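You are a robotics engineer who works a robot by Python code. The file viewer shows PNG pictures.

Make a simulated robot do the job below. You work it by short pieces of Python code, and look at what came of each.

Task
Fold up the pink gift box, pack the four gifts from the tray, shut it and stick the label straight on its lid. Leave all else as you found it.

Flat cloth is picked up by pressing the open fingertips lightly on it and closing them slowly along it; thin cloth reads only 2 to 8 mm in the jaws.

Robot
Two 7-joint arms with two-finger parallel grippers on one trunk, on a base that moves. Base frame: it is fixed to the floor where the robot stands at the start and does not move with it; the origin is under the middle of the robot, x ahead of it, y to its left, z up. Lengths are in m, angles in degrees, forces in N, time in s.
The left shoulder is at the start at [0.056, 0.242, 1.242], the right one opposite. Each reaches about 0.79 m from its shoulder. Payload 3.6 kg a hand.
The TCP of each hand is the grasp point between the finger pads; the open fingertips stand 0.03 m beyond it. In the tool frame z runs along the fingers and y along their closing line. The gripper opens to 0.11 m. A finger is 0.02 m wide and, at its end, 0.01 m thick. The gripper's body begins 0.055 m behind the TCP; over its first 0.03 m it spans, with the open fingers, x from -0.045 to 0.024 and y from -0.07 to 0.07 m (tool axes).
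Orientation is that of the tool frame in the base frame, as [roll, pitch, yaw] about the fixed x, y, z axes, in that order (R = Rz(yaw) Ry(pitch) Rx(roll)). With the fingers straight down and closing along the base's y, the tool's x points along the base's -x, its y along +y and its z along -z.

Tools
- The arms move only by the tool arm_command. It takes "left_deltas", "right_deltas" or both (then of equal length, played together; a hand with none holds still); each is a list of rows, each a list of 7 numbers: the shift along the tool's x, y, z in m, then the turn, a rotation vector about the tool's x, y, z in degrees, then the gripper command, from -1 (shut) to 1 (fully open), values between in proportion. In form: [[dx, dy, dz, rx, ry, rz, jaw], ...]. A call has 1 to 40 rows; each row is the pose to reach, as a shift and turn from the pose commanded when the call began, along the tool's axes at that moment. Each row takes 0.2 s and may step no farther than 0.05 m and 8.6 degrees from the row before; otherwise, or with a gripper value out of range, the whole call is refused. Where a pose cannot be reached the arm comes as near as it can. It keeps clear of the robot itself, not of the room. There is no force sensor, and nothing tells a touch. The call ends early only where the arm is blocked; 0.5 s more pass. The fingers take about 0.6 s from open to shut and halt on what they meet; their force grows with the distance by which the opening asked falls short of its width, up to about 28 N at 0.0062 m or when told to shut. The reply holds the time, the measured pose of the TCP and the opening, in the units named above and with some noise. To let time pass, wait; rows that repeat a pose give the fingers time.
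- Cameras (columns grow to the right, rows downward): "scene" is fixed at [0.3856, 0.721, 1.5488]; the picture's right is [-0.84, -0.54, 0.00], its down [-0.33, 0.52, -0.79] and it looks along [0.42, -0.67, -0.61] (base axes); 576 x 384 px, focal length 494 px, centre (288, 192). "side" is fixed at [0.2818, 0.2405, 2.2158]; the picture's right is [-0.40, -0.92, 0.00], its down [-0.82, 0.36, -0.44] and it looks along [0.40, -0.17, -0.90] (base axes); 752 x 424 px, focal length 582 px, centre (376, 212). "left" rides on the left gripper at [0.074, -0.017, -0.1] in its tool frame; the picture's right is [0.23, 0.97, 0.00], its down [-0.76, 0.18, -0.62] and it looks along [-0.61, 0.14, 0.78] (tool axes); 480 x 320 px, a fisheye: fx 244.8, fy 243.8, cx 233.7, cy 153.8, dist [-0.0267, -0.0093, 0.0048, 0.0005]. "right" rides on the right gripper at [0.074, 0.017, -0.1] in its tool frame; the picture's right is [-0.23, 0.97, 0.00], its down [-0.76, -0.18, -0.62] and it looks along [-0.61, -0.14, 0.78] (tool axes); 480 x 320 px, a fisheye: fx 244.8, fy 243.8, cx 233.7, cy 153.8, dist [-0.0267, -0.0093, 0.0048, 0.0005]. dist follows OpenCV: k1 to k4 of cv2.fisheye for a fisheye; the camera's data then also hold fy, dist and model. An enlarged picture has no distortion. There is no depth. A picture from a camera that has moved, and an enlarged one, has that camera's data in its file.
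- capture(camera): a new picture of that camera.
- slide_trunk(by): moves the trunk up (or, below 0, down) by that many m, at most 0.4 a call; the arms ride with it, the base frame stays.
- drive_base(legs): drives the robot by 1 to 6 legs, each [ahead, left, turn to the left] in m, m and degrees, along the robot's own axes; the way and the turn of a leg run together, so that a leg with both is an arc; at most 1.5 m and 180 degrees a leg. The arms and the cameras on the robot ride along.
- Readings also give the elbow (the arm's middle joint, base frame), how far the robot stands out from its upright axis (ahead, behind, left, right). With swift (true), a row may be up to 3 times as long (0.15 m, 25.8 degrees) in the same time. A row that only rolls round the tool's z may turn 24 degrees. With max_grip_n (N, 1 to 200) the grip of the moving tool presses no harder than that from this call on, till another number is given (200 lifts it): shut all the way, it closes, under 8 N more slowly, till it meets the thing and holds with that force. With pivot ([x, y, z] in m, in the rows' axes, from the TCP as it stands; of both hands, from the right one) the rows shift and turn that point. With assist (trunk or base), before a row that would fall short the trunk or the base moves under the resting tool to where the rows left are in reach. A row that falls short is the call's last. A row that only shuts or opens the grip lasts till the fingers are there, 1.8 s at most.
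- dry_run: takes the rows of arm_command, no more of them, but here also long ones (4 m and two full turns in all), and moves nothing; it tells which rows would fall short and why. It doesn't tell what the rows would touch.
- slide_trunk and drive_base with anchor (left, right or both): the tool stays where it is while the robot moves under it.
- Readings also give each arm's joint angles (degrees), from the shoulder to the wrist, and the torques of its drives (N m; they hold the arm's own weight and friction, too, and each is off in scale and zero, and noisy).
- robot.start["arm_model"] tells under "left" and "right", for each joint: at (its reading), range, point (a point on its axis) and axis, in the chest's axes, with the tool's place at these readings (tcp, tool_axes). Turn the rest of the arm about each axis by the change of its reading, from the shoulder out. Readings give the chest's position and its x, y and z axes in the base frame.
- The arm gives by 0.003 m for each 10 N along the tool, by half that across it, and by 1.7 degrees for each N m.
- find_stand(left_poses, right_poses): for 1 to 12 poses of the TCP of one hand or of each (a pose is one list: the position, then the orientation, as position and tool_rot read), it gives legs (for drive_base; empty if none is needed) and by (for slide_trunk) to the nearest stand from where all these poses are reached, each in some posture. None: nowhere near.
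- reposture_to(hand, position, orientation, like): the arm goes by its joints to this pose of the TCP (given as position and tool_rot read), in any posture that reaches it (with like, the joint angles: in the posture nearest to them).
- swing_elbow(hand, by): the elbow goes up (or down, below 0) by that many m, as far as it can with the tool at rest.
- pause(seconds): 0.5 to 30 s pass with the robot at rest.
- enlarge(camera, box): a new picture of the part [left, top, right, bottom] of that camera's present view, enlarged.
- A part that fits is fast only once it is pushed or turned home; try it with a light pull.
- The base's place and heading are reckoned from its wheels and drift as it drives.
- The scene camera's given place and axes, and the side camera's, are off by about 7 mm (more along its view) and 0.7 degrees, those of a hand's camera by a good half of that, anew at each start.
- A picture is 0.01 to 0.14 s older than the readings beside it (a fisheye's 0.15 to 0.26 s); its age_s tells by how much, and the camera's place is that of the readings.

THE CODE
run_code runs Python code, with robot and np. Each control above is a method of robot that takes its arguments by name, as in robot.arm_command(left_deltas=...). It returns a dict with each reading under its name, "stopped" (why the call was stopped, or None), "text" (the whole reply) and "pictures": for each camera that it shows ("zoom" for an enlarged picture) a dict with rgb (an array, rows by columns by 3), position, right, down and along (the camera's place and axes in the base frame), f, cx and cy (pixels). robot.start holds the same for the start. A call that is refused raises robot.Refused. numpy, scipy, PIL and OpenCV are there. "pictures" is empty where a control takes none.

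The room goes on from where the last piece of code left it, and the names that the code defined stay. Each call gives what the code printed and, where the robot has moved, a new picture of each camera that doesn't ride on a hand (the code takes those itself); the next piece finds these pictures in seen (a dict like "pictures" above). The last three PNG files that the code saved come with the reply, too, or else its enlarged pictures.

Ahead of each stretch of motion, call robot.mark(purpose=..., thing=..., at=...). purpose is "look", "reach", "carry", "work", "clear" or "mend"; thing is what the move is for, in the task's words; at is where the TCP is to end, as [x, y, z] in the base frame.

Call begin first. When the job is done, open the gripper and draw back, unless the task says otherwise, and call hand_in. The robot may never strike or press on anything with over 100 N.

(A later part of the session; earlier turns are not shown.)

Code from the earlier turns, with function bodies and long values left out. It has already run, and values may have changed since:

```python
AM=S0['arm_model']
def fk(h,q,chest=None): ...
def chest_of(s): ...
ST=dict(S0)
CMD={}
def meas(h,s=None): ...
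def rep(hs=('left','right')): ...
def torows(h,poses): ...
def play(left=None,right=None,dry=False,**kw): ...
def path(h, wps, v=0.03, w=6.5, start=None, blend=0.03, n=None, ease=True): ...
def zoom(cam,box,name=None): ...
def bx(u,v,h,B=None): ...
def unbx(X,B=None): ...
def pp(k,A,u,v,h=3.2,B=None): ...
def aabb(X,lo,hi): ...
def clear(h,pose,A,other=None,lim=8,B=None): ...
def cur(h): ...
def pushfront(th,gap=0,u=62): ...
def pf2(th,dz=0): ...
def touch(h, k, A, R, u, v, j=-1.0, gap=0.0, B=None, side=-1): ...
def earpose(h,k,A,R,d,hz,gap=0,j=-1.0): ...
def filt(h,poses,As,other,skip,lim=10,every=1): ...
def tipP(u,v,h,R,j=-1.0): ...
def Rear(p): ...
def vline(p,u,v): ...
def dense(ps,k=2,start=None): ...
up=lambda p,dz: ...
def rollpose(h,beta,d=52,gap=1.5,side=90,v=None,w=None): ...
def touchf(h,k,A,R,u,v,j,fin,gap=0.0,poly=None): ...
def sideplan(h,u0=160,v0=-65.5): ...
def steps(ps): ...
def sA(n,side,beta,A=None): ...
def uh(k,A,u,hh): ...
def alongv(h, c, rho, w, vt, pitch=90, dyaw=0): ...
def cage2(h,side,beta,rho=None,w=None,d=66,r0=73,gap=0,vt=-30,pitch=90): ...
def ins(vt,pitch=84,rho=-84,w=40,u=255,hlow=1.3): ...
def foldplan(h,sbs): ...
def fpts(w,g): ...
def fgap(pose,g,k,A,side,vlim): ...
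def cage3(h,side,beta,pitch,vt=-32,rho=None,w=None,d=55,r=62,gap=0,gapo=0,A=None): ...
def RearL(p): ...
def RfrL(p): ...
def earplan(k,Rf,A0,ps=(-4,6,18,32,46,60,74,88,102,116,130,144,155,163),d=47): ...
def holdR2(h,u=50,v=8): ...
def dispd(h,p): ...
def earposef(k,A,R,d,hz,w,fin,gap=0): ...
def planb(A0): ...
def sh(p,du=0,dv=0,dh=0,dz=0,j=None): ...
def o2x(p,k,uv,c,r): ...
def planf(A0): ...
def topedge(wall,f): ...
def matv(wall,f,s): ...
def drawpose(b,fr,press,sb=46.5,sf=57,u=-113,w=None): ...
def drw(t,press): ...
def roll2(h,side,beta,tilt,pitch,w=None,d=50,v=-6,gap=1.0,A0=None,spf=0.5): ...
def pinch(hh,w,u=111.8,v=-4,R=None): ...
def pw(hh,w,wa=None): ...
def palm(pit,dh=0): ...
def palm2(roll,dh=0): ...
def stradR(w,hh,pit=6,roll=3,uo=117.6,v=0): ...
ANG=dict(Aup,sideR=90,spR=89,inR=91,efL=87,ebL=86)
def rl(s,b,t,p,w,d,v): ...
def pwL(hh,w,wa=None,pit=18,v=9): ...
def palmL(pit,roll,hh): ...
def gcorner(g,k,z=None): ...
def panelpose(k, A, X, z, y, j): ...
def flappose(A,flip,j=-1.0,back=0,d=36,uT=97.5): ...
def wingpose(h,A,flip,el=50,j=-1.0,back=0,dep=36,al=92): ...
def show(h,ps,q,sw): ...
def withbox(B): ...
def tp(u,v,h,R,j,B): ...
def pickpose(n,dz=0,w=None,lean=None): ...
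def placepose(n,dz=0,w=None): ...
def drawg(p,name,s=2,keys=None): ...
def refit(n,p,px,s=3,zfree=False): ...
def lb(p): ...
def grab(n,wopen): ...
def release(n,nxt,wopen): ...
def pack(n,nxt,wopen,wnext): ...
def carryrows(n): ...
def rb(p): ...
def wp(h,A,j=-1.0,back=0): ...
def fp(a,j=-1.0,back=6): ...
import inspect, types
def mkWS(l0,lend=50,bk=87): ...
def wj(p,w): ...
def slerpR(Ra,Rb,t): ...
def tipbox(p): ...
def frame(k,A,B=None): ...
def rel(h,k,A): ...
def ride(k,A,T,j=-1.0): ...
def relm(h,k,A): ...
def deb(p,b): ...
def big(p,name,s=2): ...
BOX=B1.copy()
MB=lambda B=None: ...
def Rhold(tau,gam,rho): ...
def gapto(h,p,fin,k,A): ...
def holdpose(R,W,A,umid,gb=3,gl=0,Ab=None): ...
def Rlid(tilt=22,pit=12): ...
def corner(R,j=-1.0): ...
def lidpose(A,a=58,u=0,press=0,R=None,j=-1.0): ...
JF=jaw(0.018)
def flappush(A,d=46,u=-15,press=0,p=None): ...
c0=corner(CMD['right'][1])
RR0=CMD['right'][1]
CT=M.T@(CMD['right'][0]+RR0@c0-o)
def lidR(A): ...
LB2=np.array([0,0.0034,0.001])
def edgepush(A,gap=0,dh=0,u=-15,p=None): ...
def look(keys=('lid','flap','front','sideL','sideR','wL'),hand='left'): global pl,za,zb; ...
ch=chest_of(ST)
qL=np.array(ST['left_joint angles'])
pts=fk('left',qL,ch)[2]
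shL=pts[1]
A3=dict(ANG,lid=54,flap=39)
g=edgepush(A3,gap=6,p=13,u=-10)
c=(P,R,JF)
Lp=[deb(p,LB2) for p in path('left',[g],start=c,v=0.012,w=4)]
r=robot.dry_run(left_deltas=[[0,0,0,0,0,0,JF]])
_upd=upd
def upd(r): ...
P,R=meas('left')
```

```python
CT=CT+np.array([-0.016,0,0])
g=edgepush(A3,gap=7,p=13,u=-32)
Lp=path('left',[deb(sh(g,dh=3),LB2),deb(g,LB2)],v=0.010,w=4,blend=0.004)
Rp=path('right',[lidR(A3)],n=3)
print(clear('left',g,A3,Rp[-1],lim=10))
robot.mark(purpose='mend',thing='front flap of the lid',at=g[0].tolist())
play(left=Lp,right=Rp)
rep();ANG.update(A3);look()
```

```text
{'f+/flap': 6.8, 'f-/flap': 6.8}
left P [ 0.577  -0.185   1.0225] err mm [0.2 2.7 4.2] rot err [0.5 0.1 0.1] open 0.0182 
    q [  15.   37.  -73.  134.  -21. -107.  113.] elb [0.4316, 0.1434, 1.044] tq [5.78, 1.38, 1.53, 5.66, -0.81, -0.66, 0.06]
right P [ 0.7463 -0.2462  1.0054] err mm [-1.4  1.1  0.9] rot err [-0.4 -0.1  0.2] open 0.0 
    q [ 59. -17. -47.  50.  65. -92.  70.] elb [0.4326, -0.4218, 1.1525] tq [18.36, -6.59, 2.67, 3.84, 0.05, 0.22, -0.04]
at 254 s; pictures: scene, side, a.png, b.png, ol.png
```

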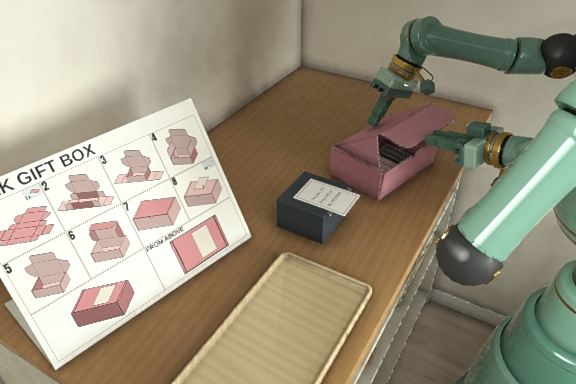

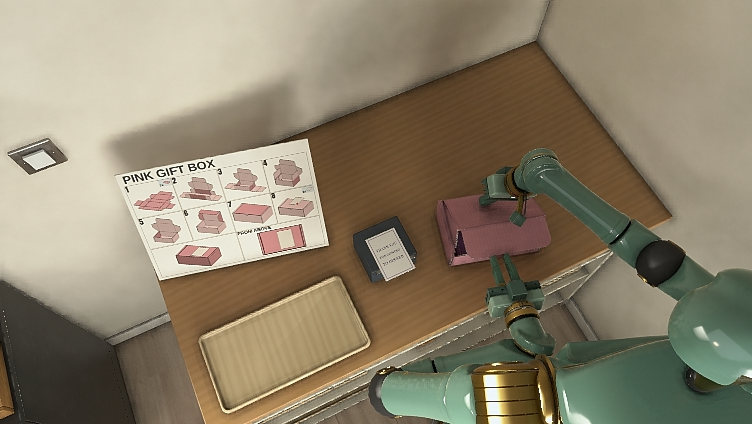

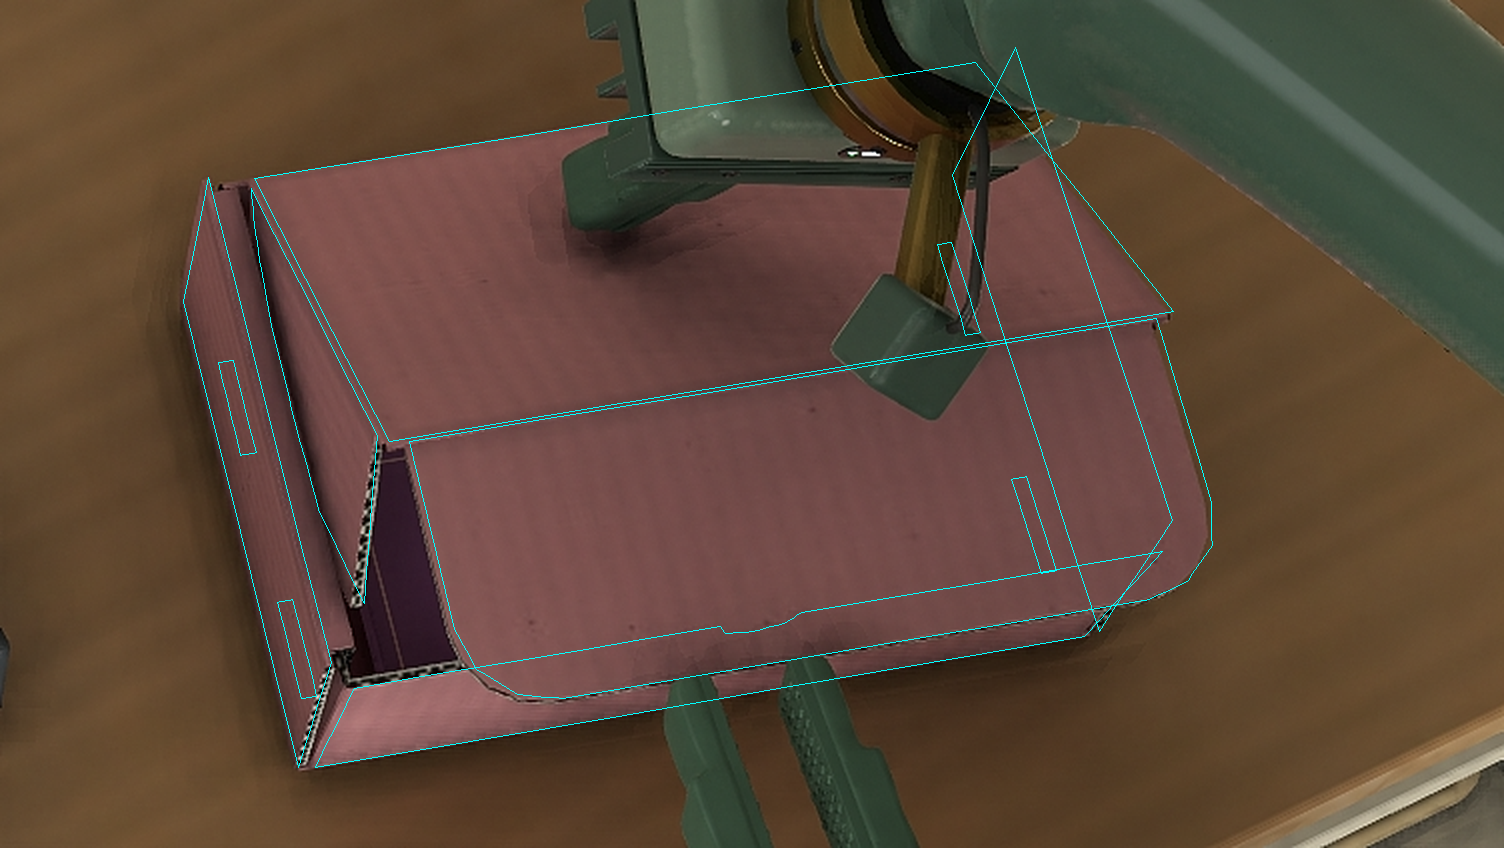

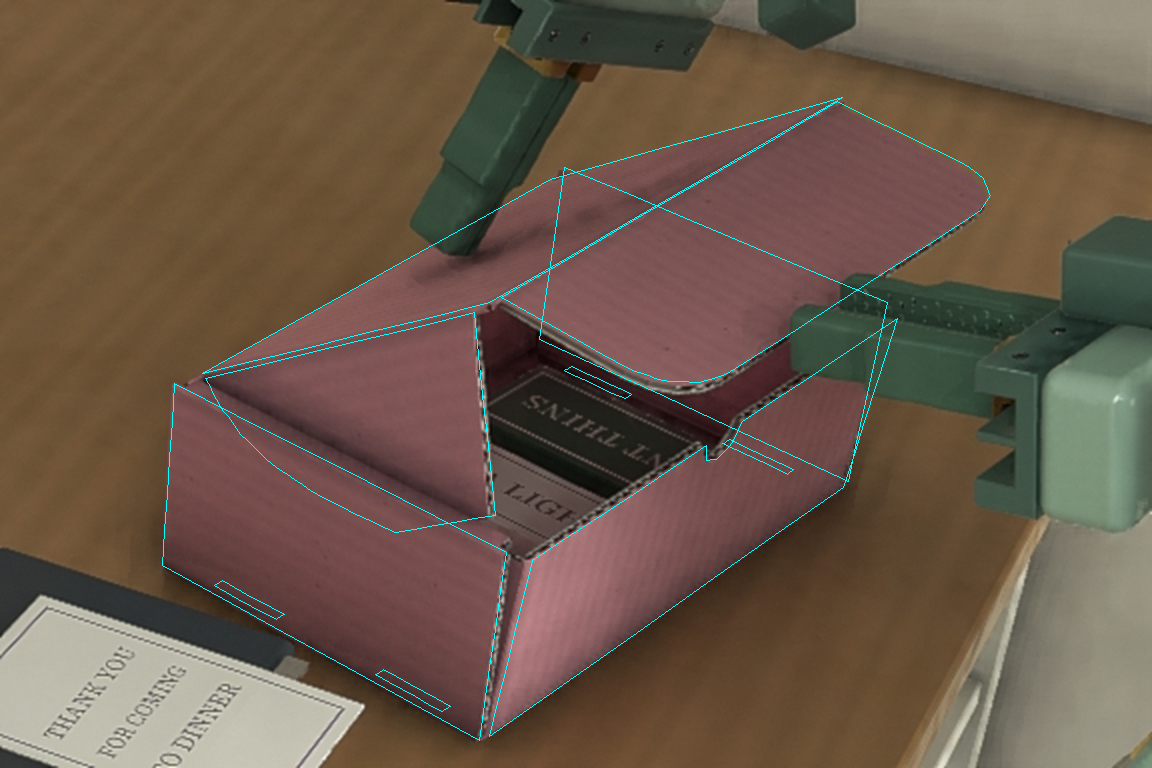

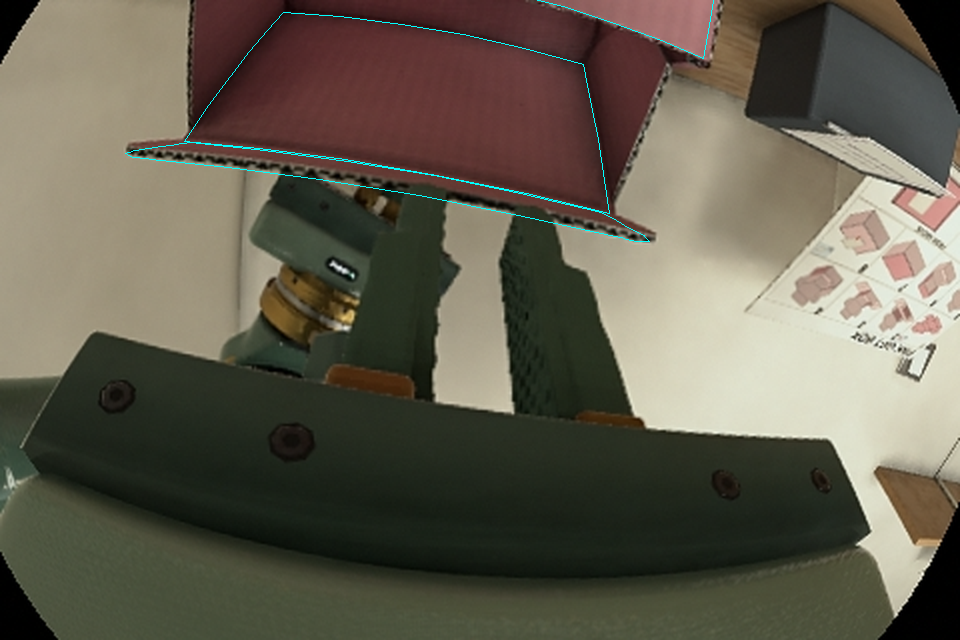

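```python
LB3=np.array([0.0003,0.0028,0.0032])
pf=lambda f:np.interp(f,[39,48,60,75,90,105],[14,20,19,15,12,9])
ANG.update(lid=54.3)
fl=[39,42,47,53,59,65,71,75];As=[dict(ANG,flap=f) for f in fl]
gaps=[2,-0.8,-1,-1,-1,-1,-1,-1]
Fp=[deb(edgepush(A,gap=gp,dh=2.5,p=pf(A['flap']),u=-32),LB3) for A,gp in zip(As,gaps)]
r=play(left=Fp,dry=True)
if 'every row' in r['text']:
    robot.mark(purpose='work',thing='front flap of the lid',at=Fp[-1][0].tolist())
    play(left=Fp);rep();ANG.update(As[-1]);look()
```

```text
every row is in reach
left P [ 0.5992 -0.1906  0.9792] err mm [-2.1  2.5  3.6] rot err [ 0.2 -0.   0.3] open 0.0182 
    q [  16.   36.  -72.  125.  -21. -100.  116.] elb [0.4369, 0.1409, 1.0425] tq [8.36, 1.54, 3.04, 5.94, -0.93, -0.63, 0.0]
right P [ 0.7463 -0.246   1.0052] err mm [-1.4  1.3  0.7] rot err [-0.3 -0.1  0.2] open 0.0 
    q [ 59. -17. -47.  50.  64. -92.  70.] elb [0.4326, -0.4218, 1.1525] tq [16.48, -7.1, 2.02, 3.64, 0.38, 0.07, 0.03]
at 256 s; pictures: scene, side, a.png, b.png, ol.png
```

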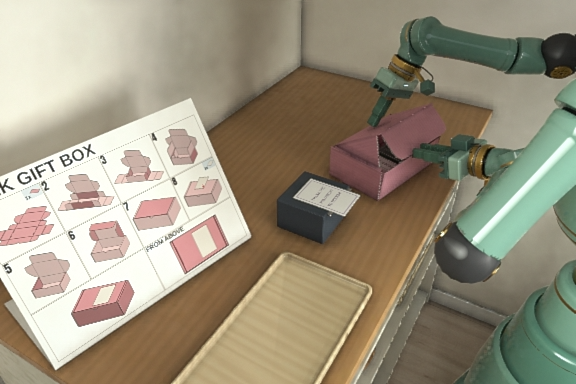

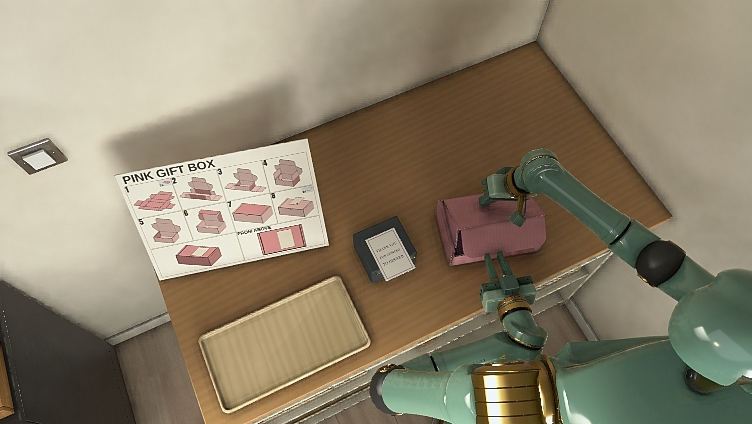

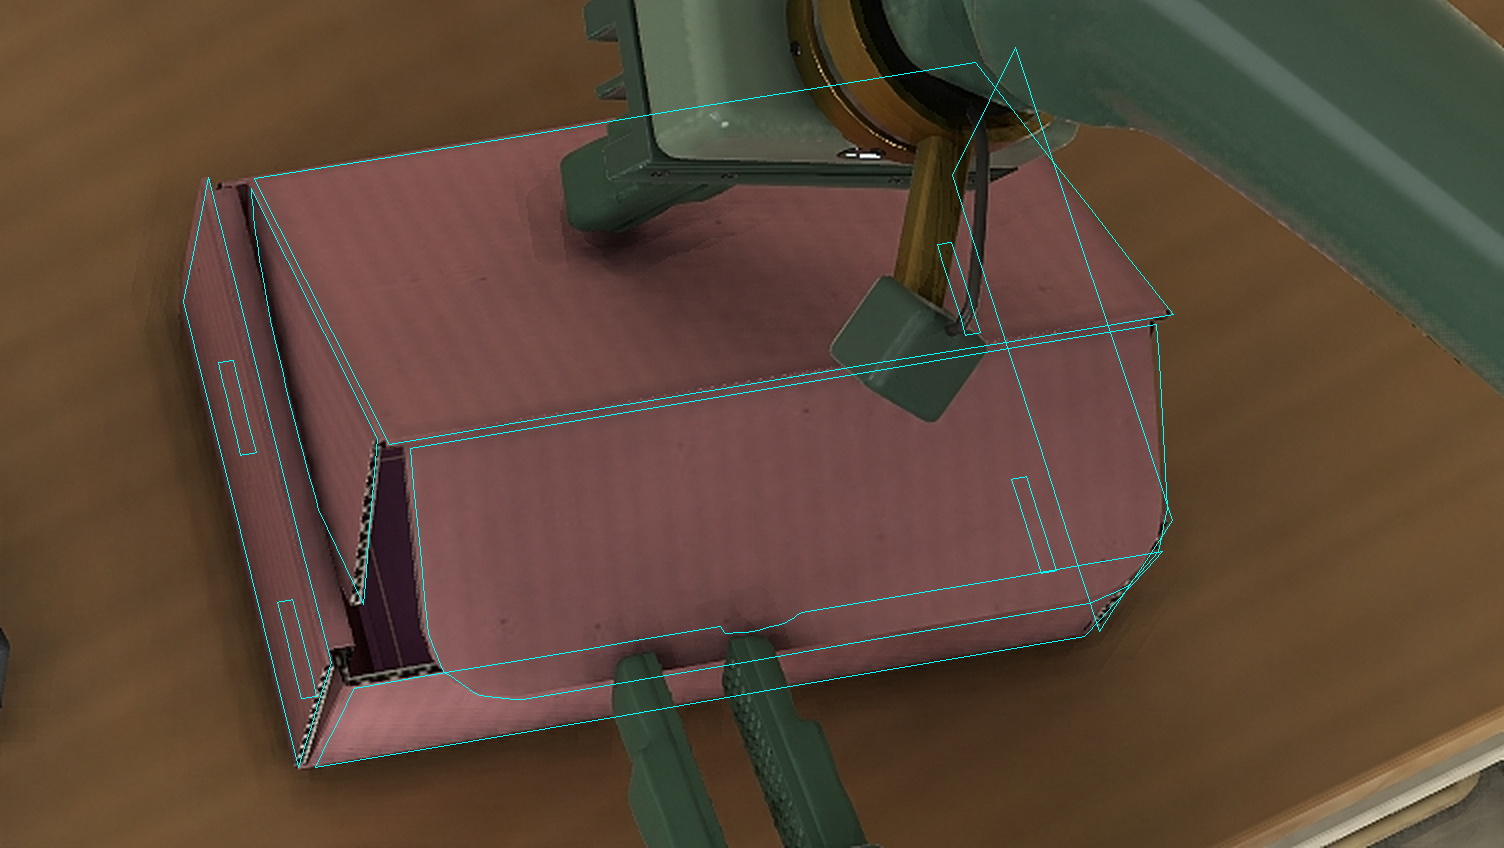

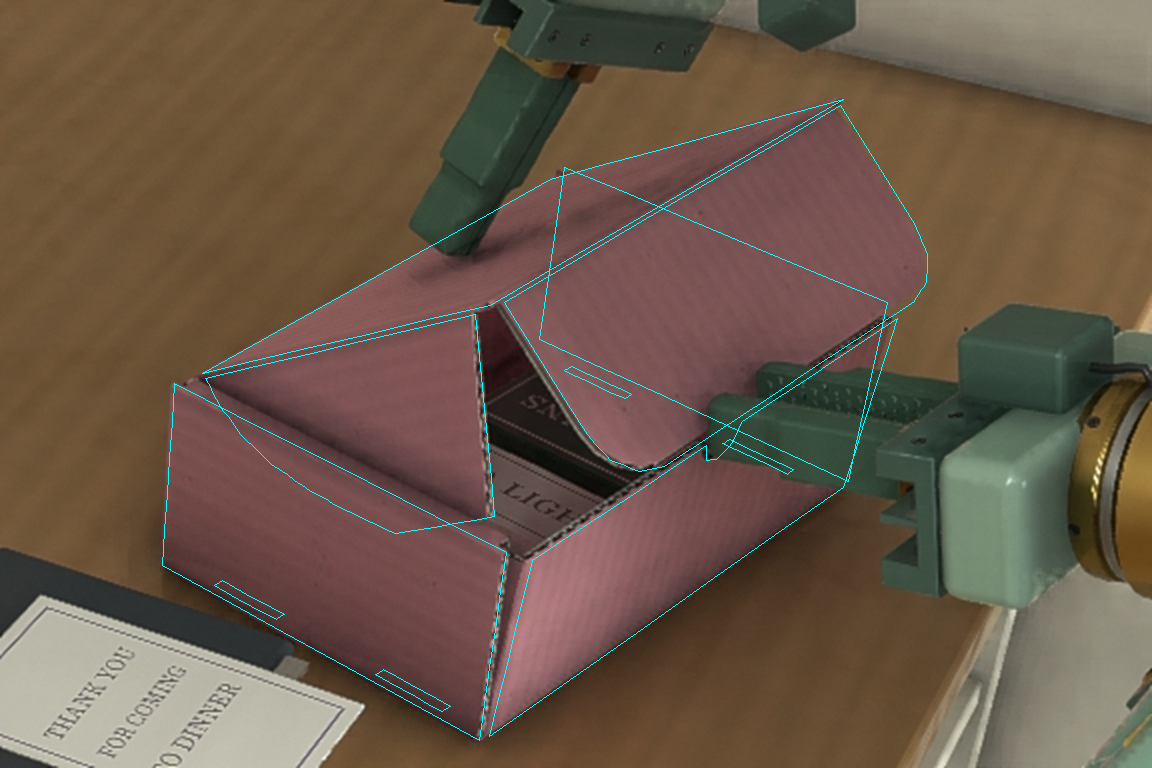

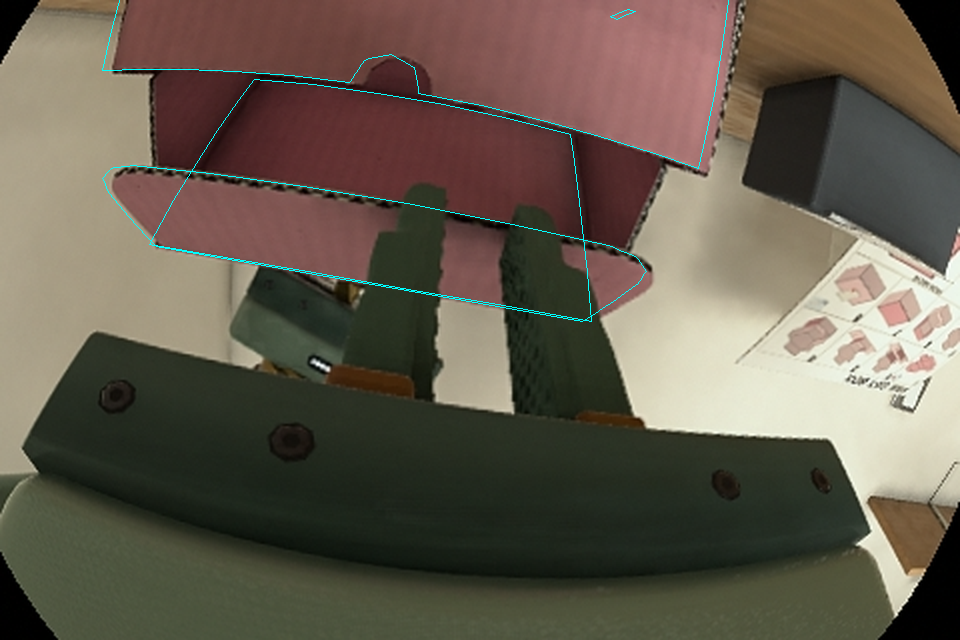

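```python
LB3=np.array([-0.001,0.0026,0.0032])
fl=[80,87,94,100,104,106];As=[dict(ANG,flap=f) for f in fl];dhs=[2.5,2.5,3,4.5,5.5,6]
Fp=[edgepush(A,gap=-0.5,dh=d,p=pf(A['flap']),u=-32) for A,d in zip(As,dhs)]
for A,p in zip(As,Fp): print(unbx(pp('flap',A,0,360,0)).round(1),tipbox(p),clear('left',p,A,cur('right'),lim=10))
print(unbx(pp('front',ANG,-30,-149,3.2)))
Fp=[deb(p,LB3) for p in Fp]
r=play(left=Fp,dry=True)
if 'every row' in r['text']:
    robot.mark(purpose='work',thing='front flap of the lid',at=Fp[-1][0].tolist())
    play(left=Fp);rep();ANG.update(As[-1]);look()
```

```text
[  0.  -97.5 104.9] [-32.  -95.8 106.6] {'f+/flap': -1.2, 'f-/flap': -1.2}
[  0.  -90.9  99. ] [-32.  -89.2 100.9] {'f+/flap': -1.3, 'f-/flap': -1.3}
[  0.  -83.6  94.1] [-32.  -81.9  96.5] {'f+/front': 9.2, 'f+/flap': -1.1, 'f-/front': 9.2, 'f-/flap': -1.1}
[ -0.  -77.   90.5] [-32.  -75.   94.6] {'f+/front': 6.1, 'f+/flap': -0.8, 'f-/front': 6.1, 'f-/flap': -0.8}
[ -0.  -72.3  88.6] [-32.  -70.2  93.7] {'f+/front': 5.9, 'f+/flap': -1.2, 'f-/front': 5.9, 'f-/flap': -1.2}
[  0.  -70.   87.7] [-32.  -67.8  93.3] {'f+/front': 6.0, 'f+/flap': -1.1, 'f-/front': 6.0, 'f-/flap': -1.1}
[-30.     -76.786   78.6554]
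every row is in reach
left P [ 0.6332 -0.1972  0.9573] err mm [0.4 3.1 2.5] rot err [ 0.4 -0.1  0.2] open 0.0182 
    q [ 20.  36. -74. 114. -29. -94. 122.] elb [0.4519, 0.1301, 1.0486] tq [10.39, 2.25, 4.21, 7.0, -1.22, -0.89, 0.0]
right P [ 0.7471 -0.2447  1.0052] err mm [-0.6  2.6  0.7] rot err [-0.2 -0.1  0.4] open 0.0 
    q [ 59. -17. -47.  50.  64. -91.  70.] elb [0.4312, -0.4229, 1.1515] tq [15.85, -6.46, 1.77, 3.41, 0.36, -0.26, 0.04]
at 257 s; pictures: scene, side, a.png, b.png, ol.png
```

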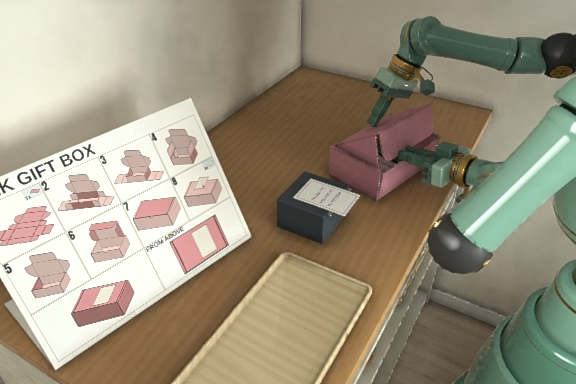

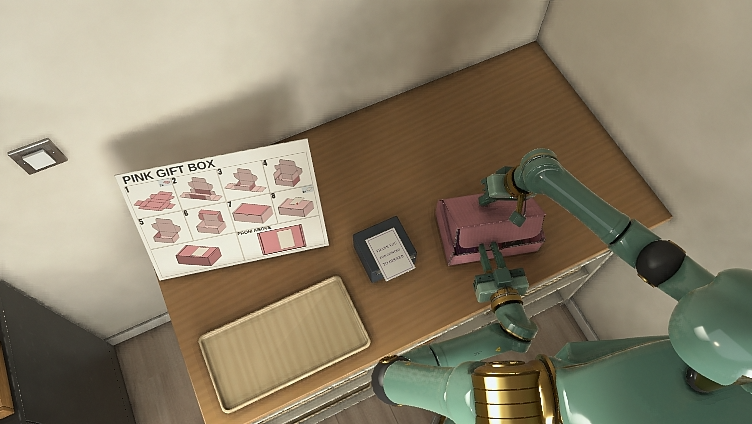

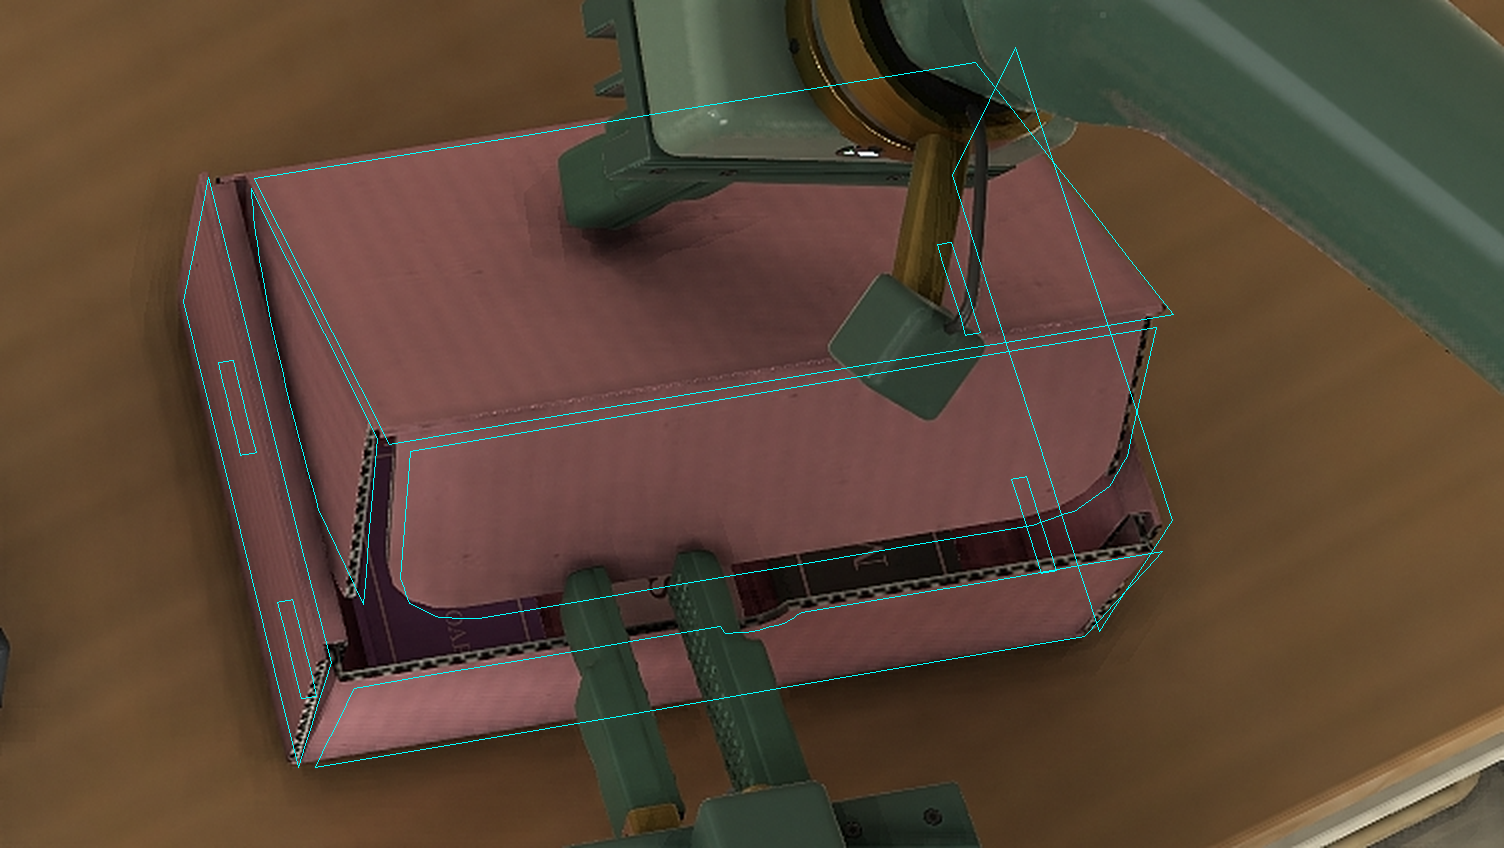

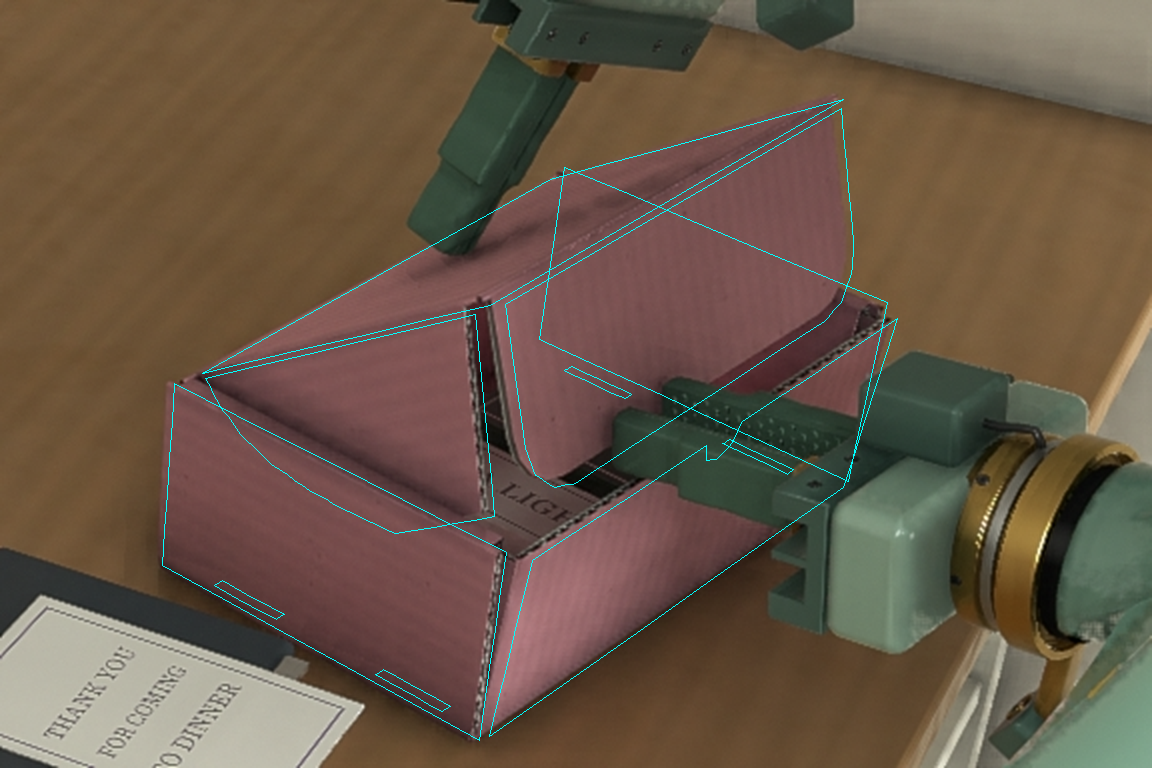

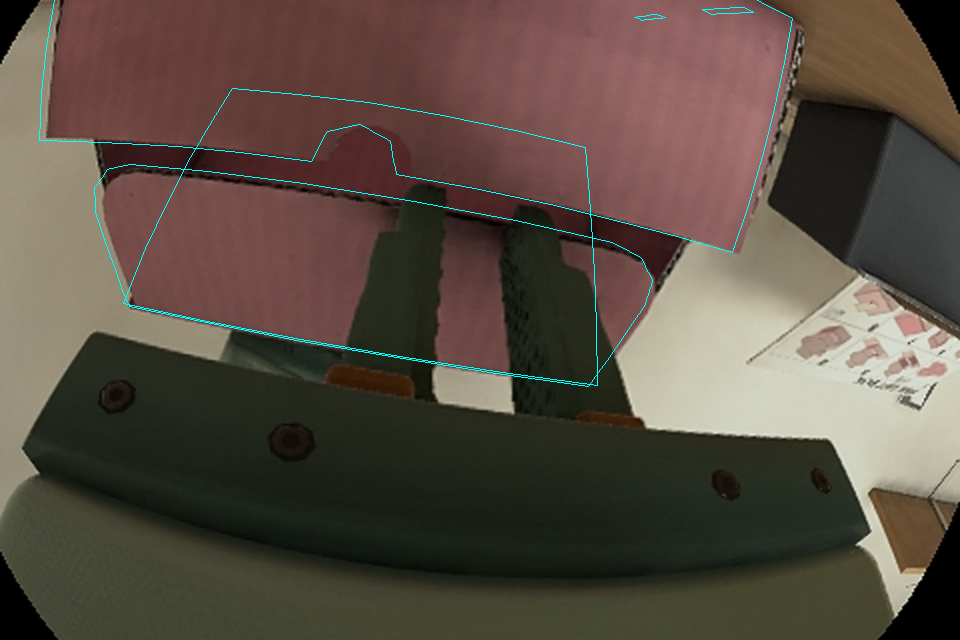

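```python
BOX[:2]+=(bx(-1.5,1.5,0)-bx(0,0,0))[:2]
o,M=frame('lid',ANG);CT=M.T@(CMD['right'][0]+RR0@c0-o);print(CT*1000)
ls=[56,59,62,65,68,70];As=[dict(ANG,lid=l) for l in ls]
c=cur('left');Lp=[sh(c,dv=dv,dh=dh) for dv,dh in((0,-0.5),(0,-1.5),(0,-1.5),(-0.5,-1.5),(-1.5,-1.5),(-2.5,-1.5))]
Rp=[lidR(A) for A in As]
print(clear('left',(Lp[-1][0]+LB3,Lp[-1][1],JF),dict(As[-1],flap=101),Rp[-1],lim=10),clear('right',Rp[-1],dict(As[-1],flap=101),lim=10))
robot.mark(purpose='work',thing='lid of the gift box',at=Rp[-1][0].tolist())
play(left=Lp,right=Rp);rep();ANG.update(lid=69,flap=102);look()
```

```text
[-12.7542 206.4874  -0.6423]
{'f+/front': 3.8, 'f+/flap': 3.0, 'f-/front': 3.8, 'f-/flap': 3.0} {'f+/lid': 3.2, 'f-/lid': -0.3}
left P [ 0.6296 -0.1961  0.9573] err mm [-0.8  3.6  4. ] rot err [ 0.4 -0.1  0.2] open 0.0182 
    q [ 19.  36. -74. 114. -29. -94. 122.] elb [0.4501, 0.1321, 1.0445] tq [7.88, 1.58, 2.84, 6.09, -1.06, -0.84, 0.12]
right P [ 0.7404 -0.2443  0.9933] err mm [-0.1  1.3  2.6] rot err [-0.1 -0.4  0.2] open 0.0 
    q [ 57. -16. -48.  52.  63. -91.  70.] elb [0.4259, -0.4256, 1.1406] tq [12.33, -4.83, 1.52, 1.84, 0.12, -0.75, 0.05]
at 258 s; pictures: scene, side, a.png, b.png, ol.png
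```

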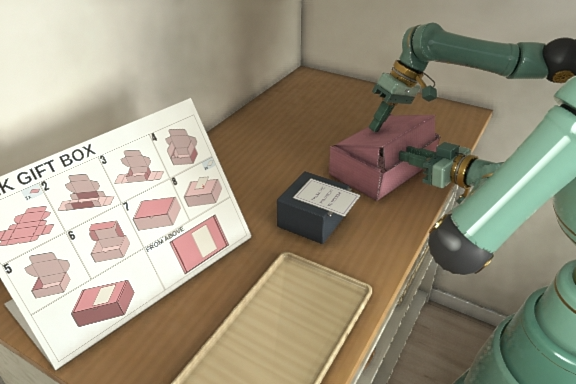

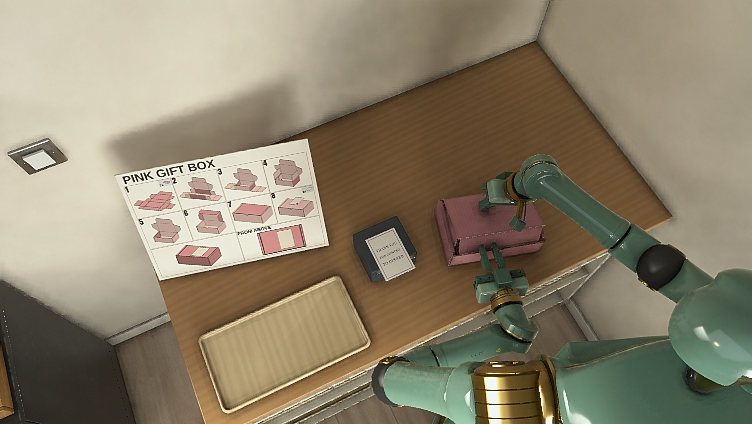

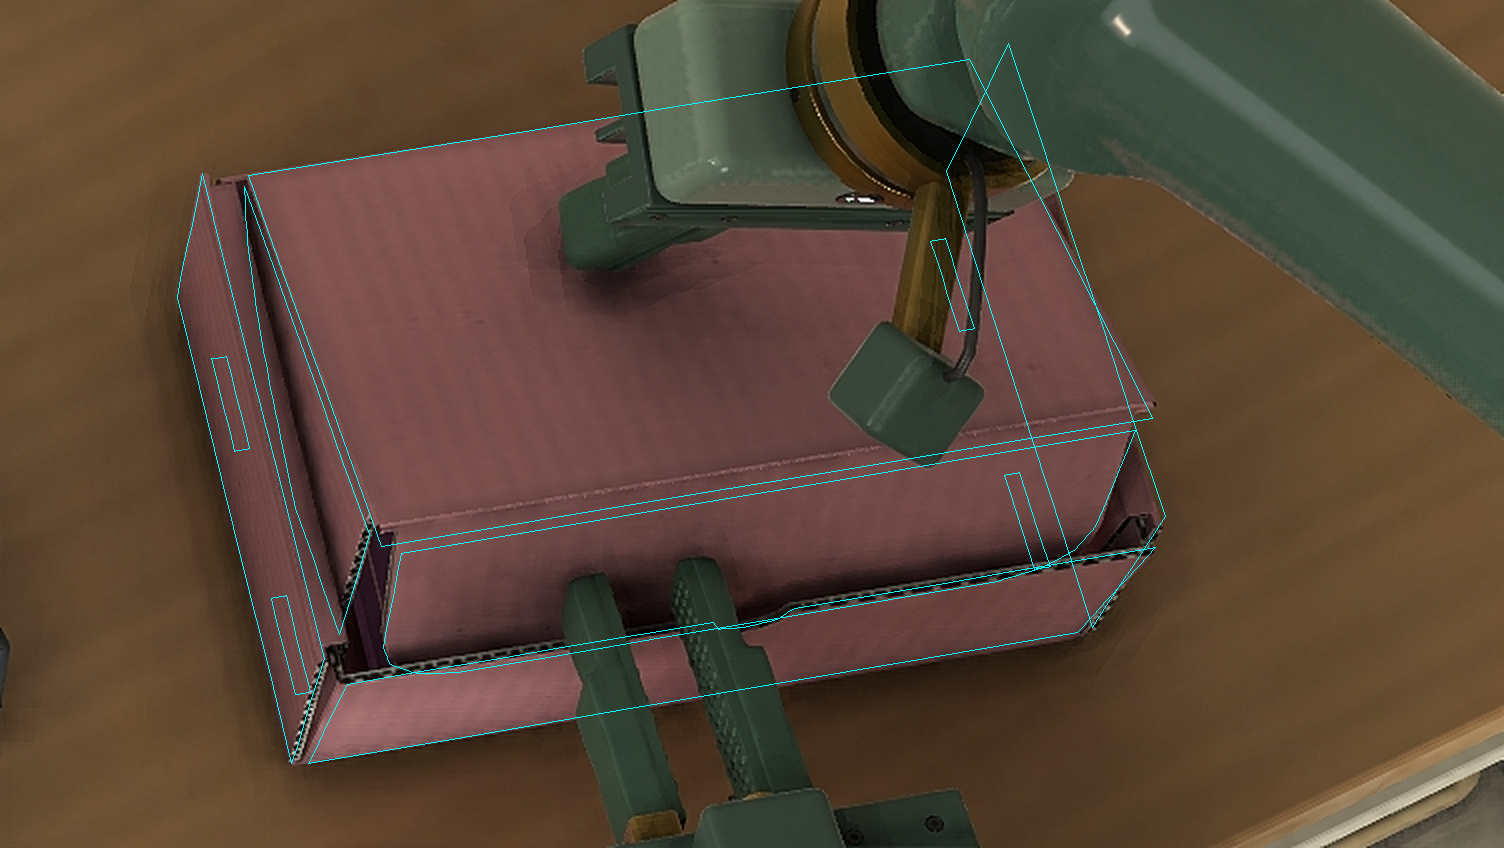

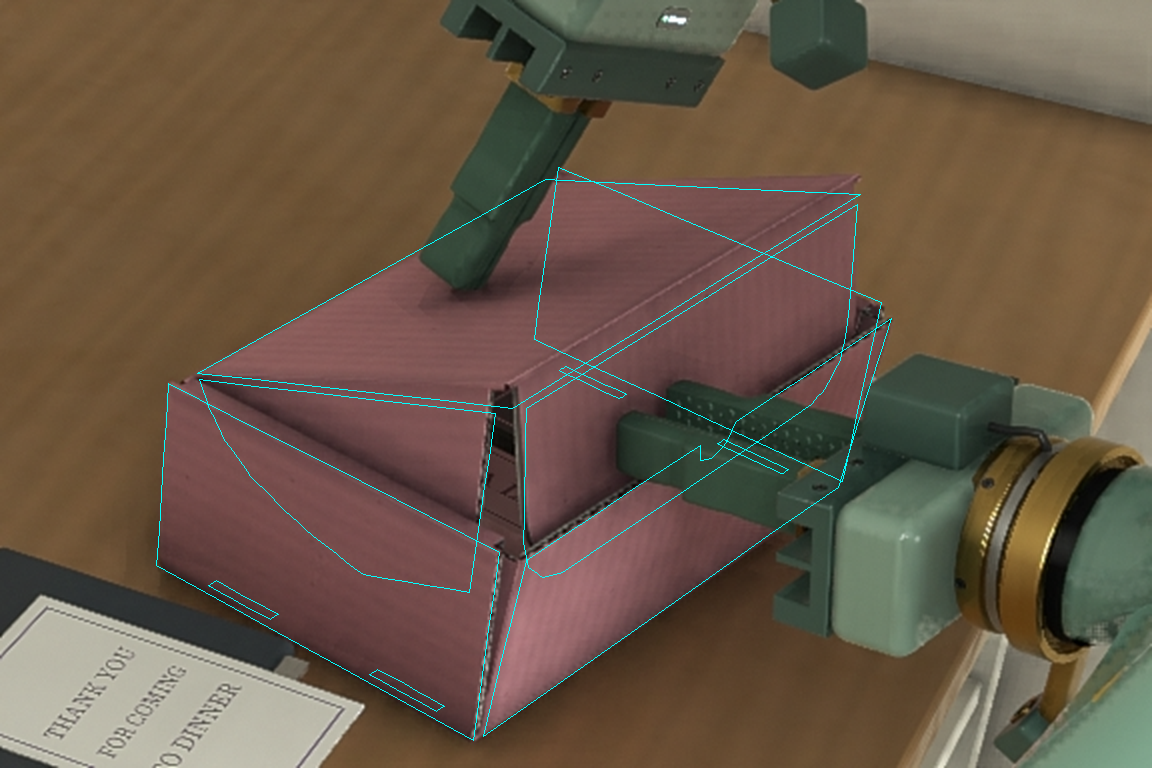

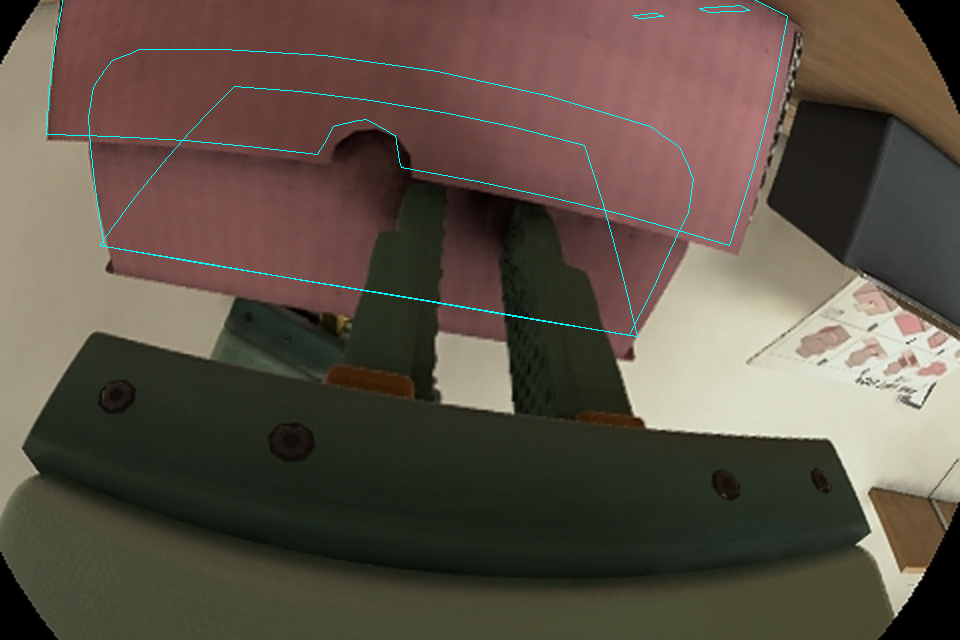

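```python
ANG.update(lid=66,flap=102)
z1=zoom('scene',[265,160,375,250]);z2=zoom('side',[340,205,440,295]);z3=zoom('scene',[160,150,260,285])
big(z1,'a.png');big(z2,'b.png');big(z3,'c.png')
```

```text
at 258 s; pictures: a.png, b.png, c.png
```

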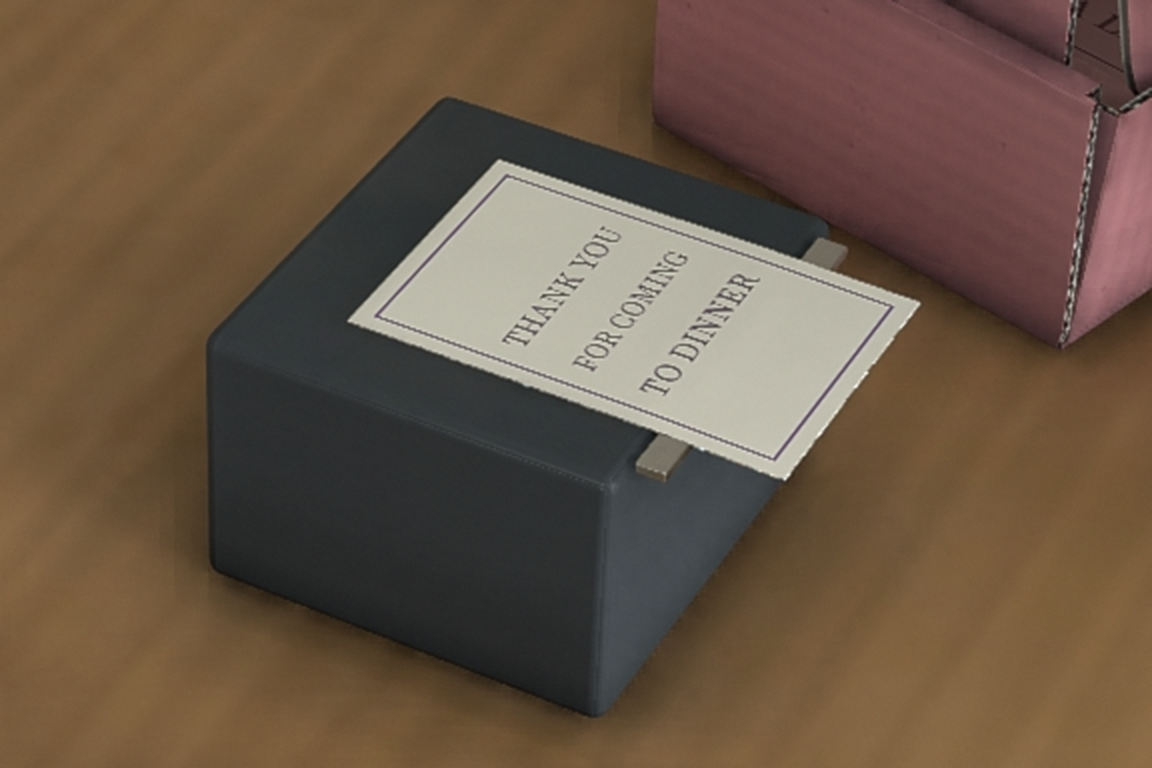

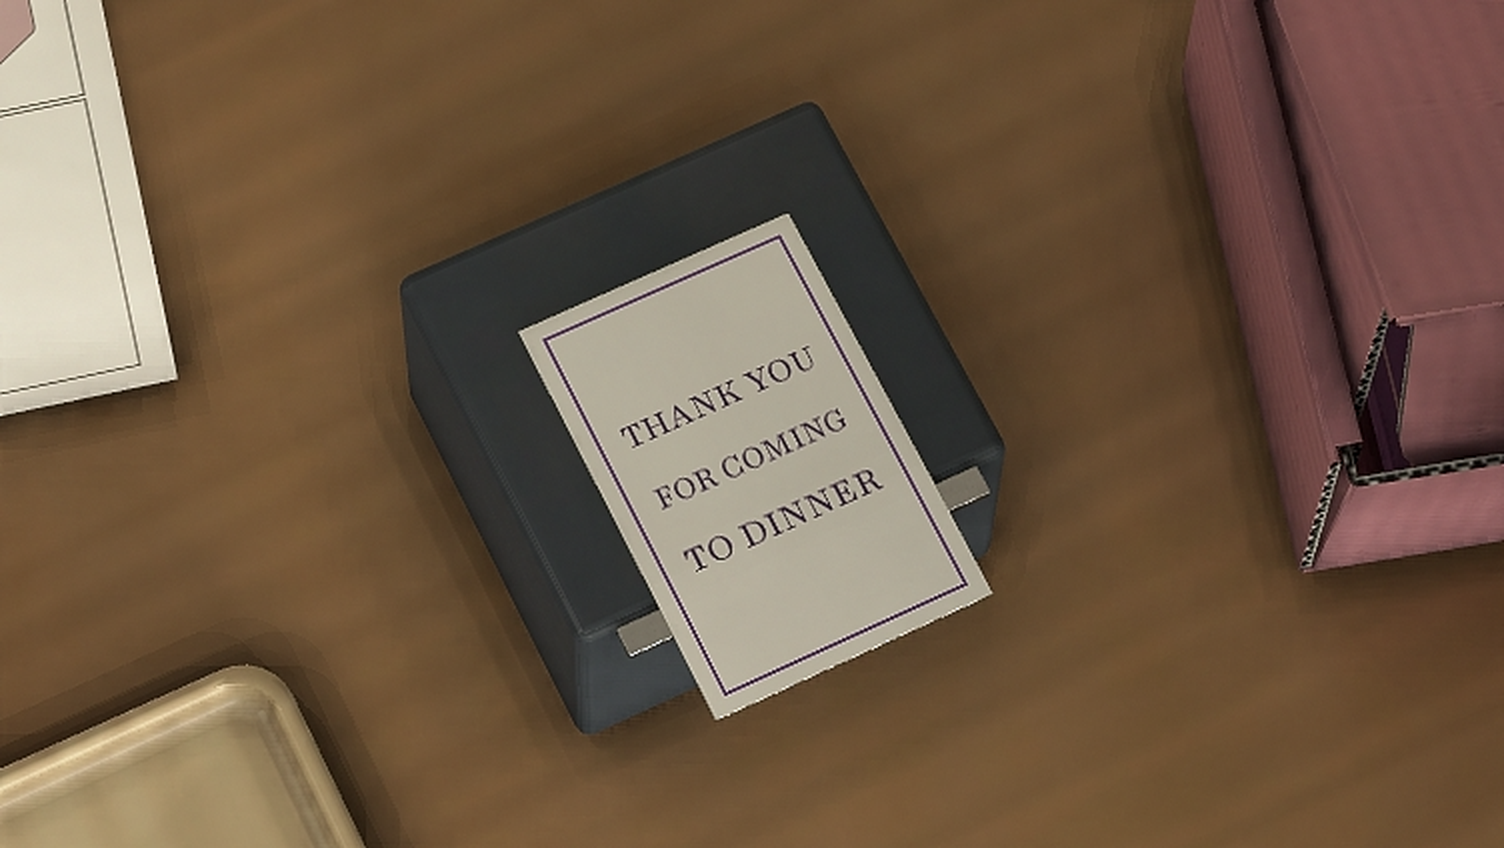

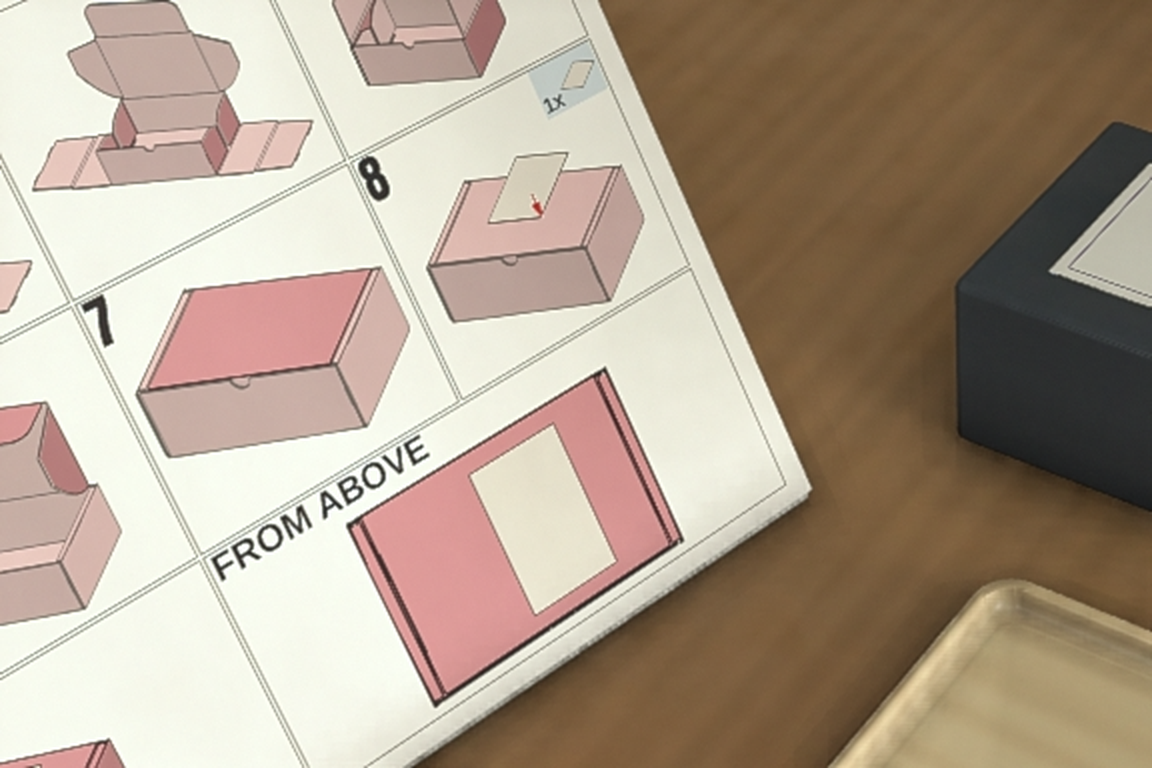

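```python
import cv2
z4=zoom('scene',[160,205,240,280]);z5=zoom('side',[245,210,315,265]);z6=zoom('side',[265,180,325,230])
big(z4,'a.png');big(z5,'b.png');big(z6,'c.png')
```

```text
at 258 s; pictures: a.png, b.png, c.png
```

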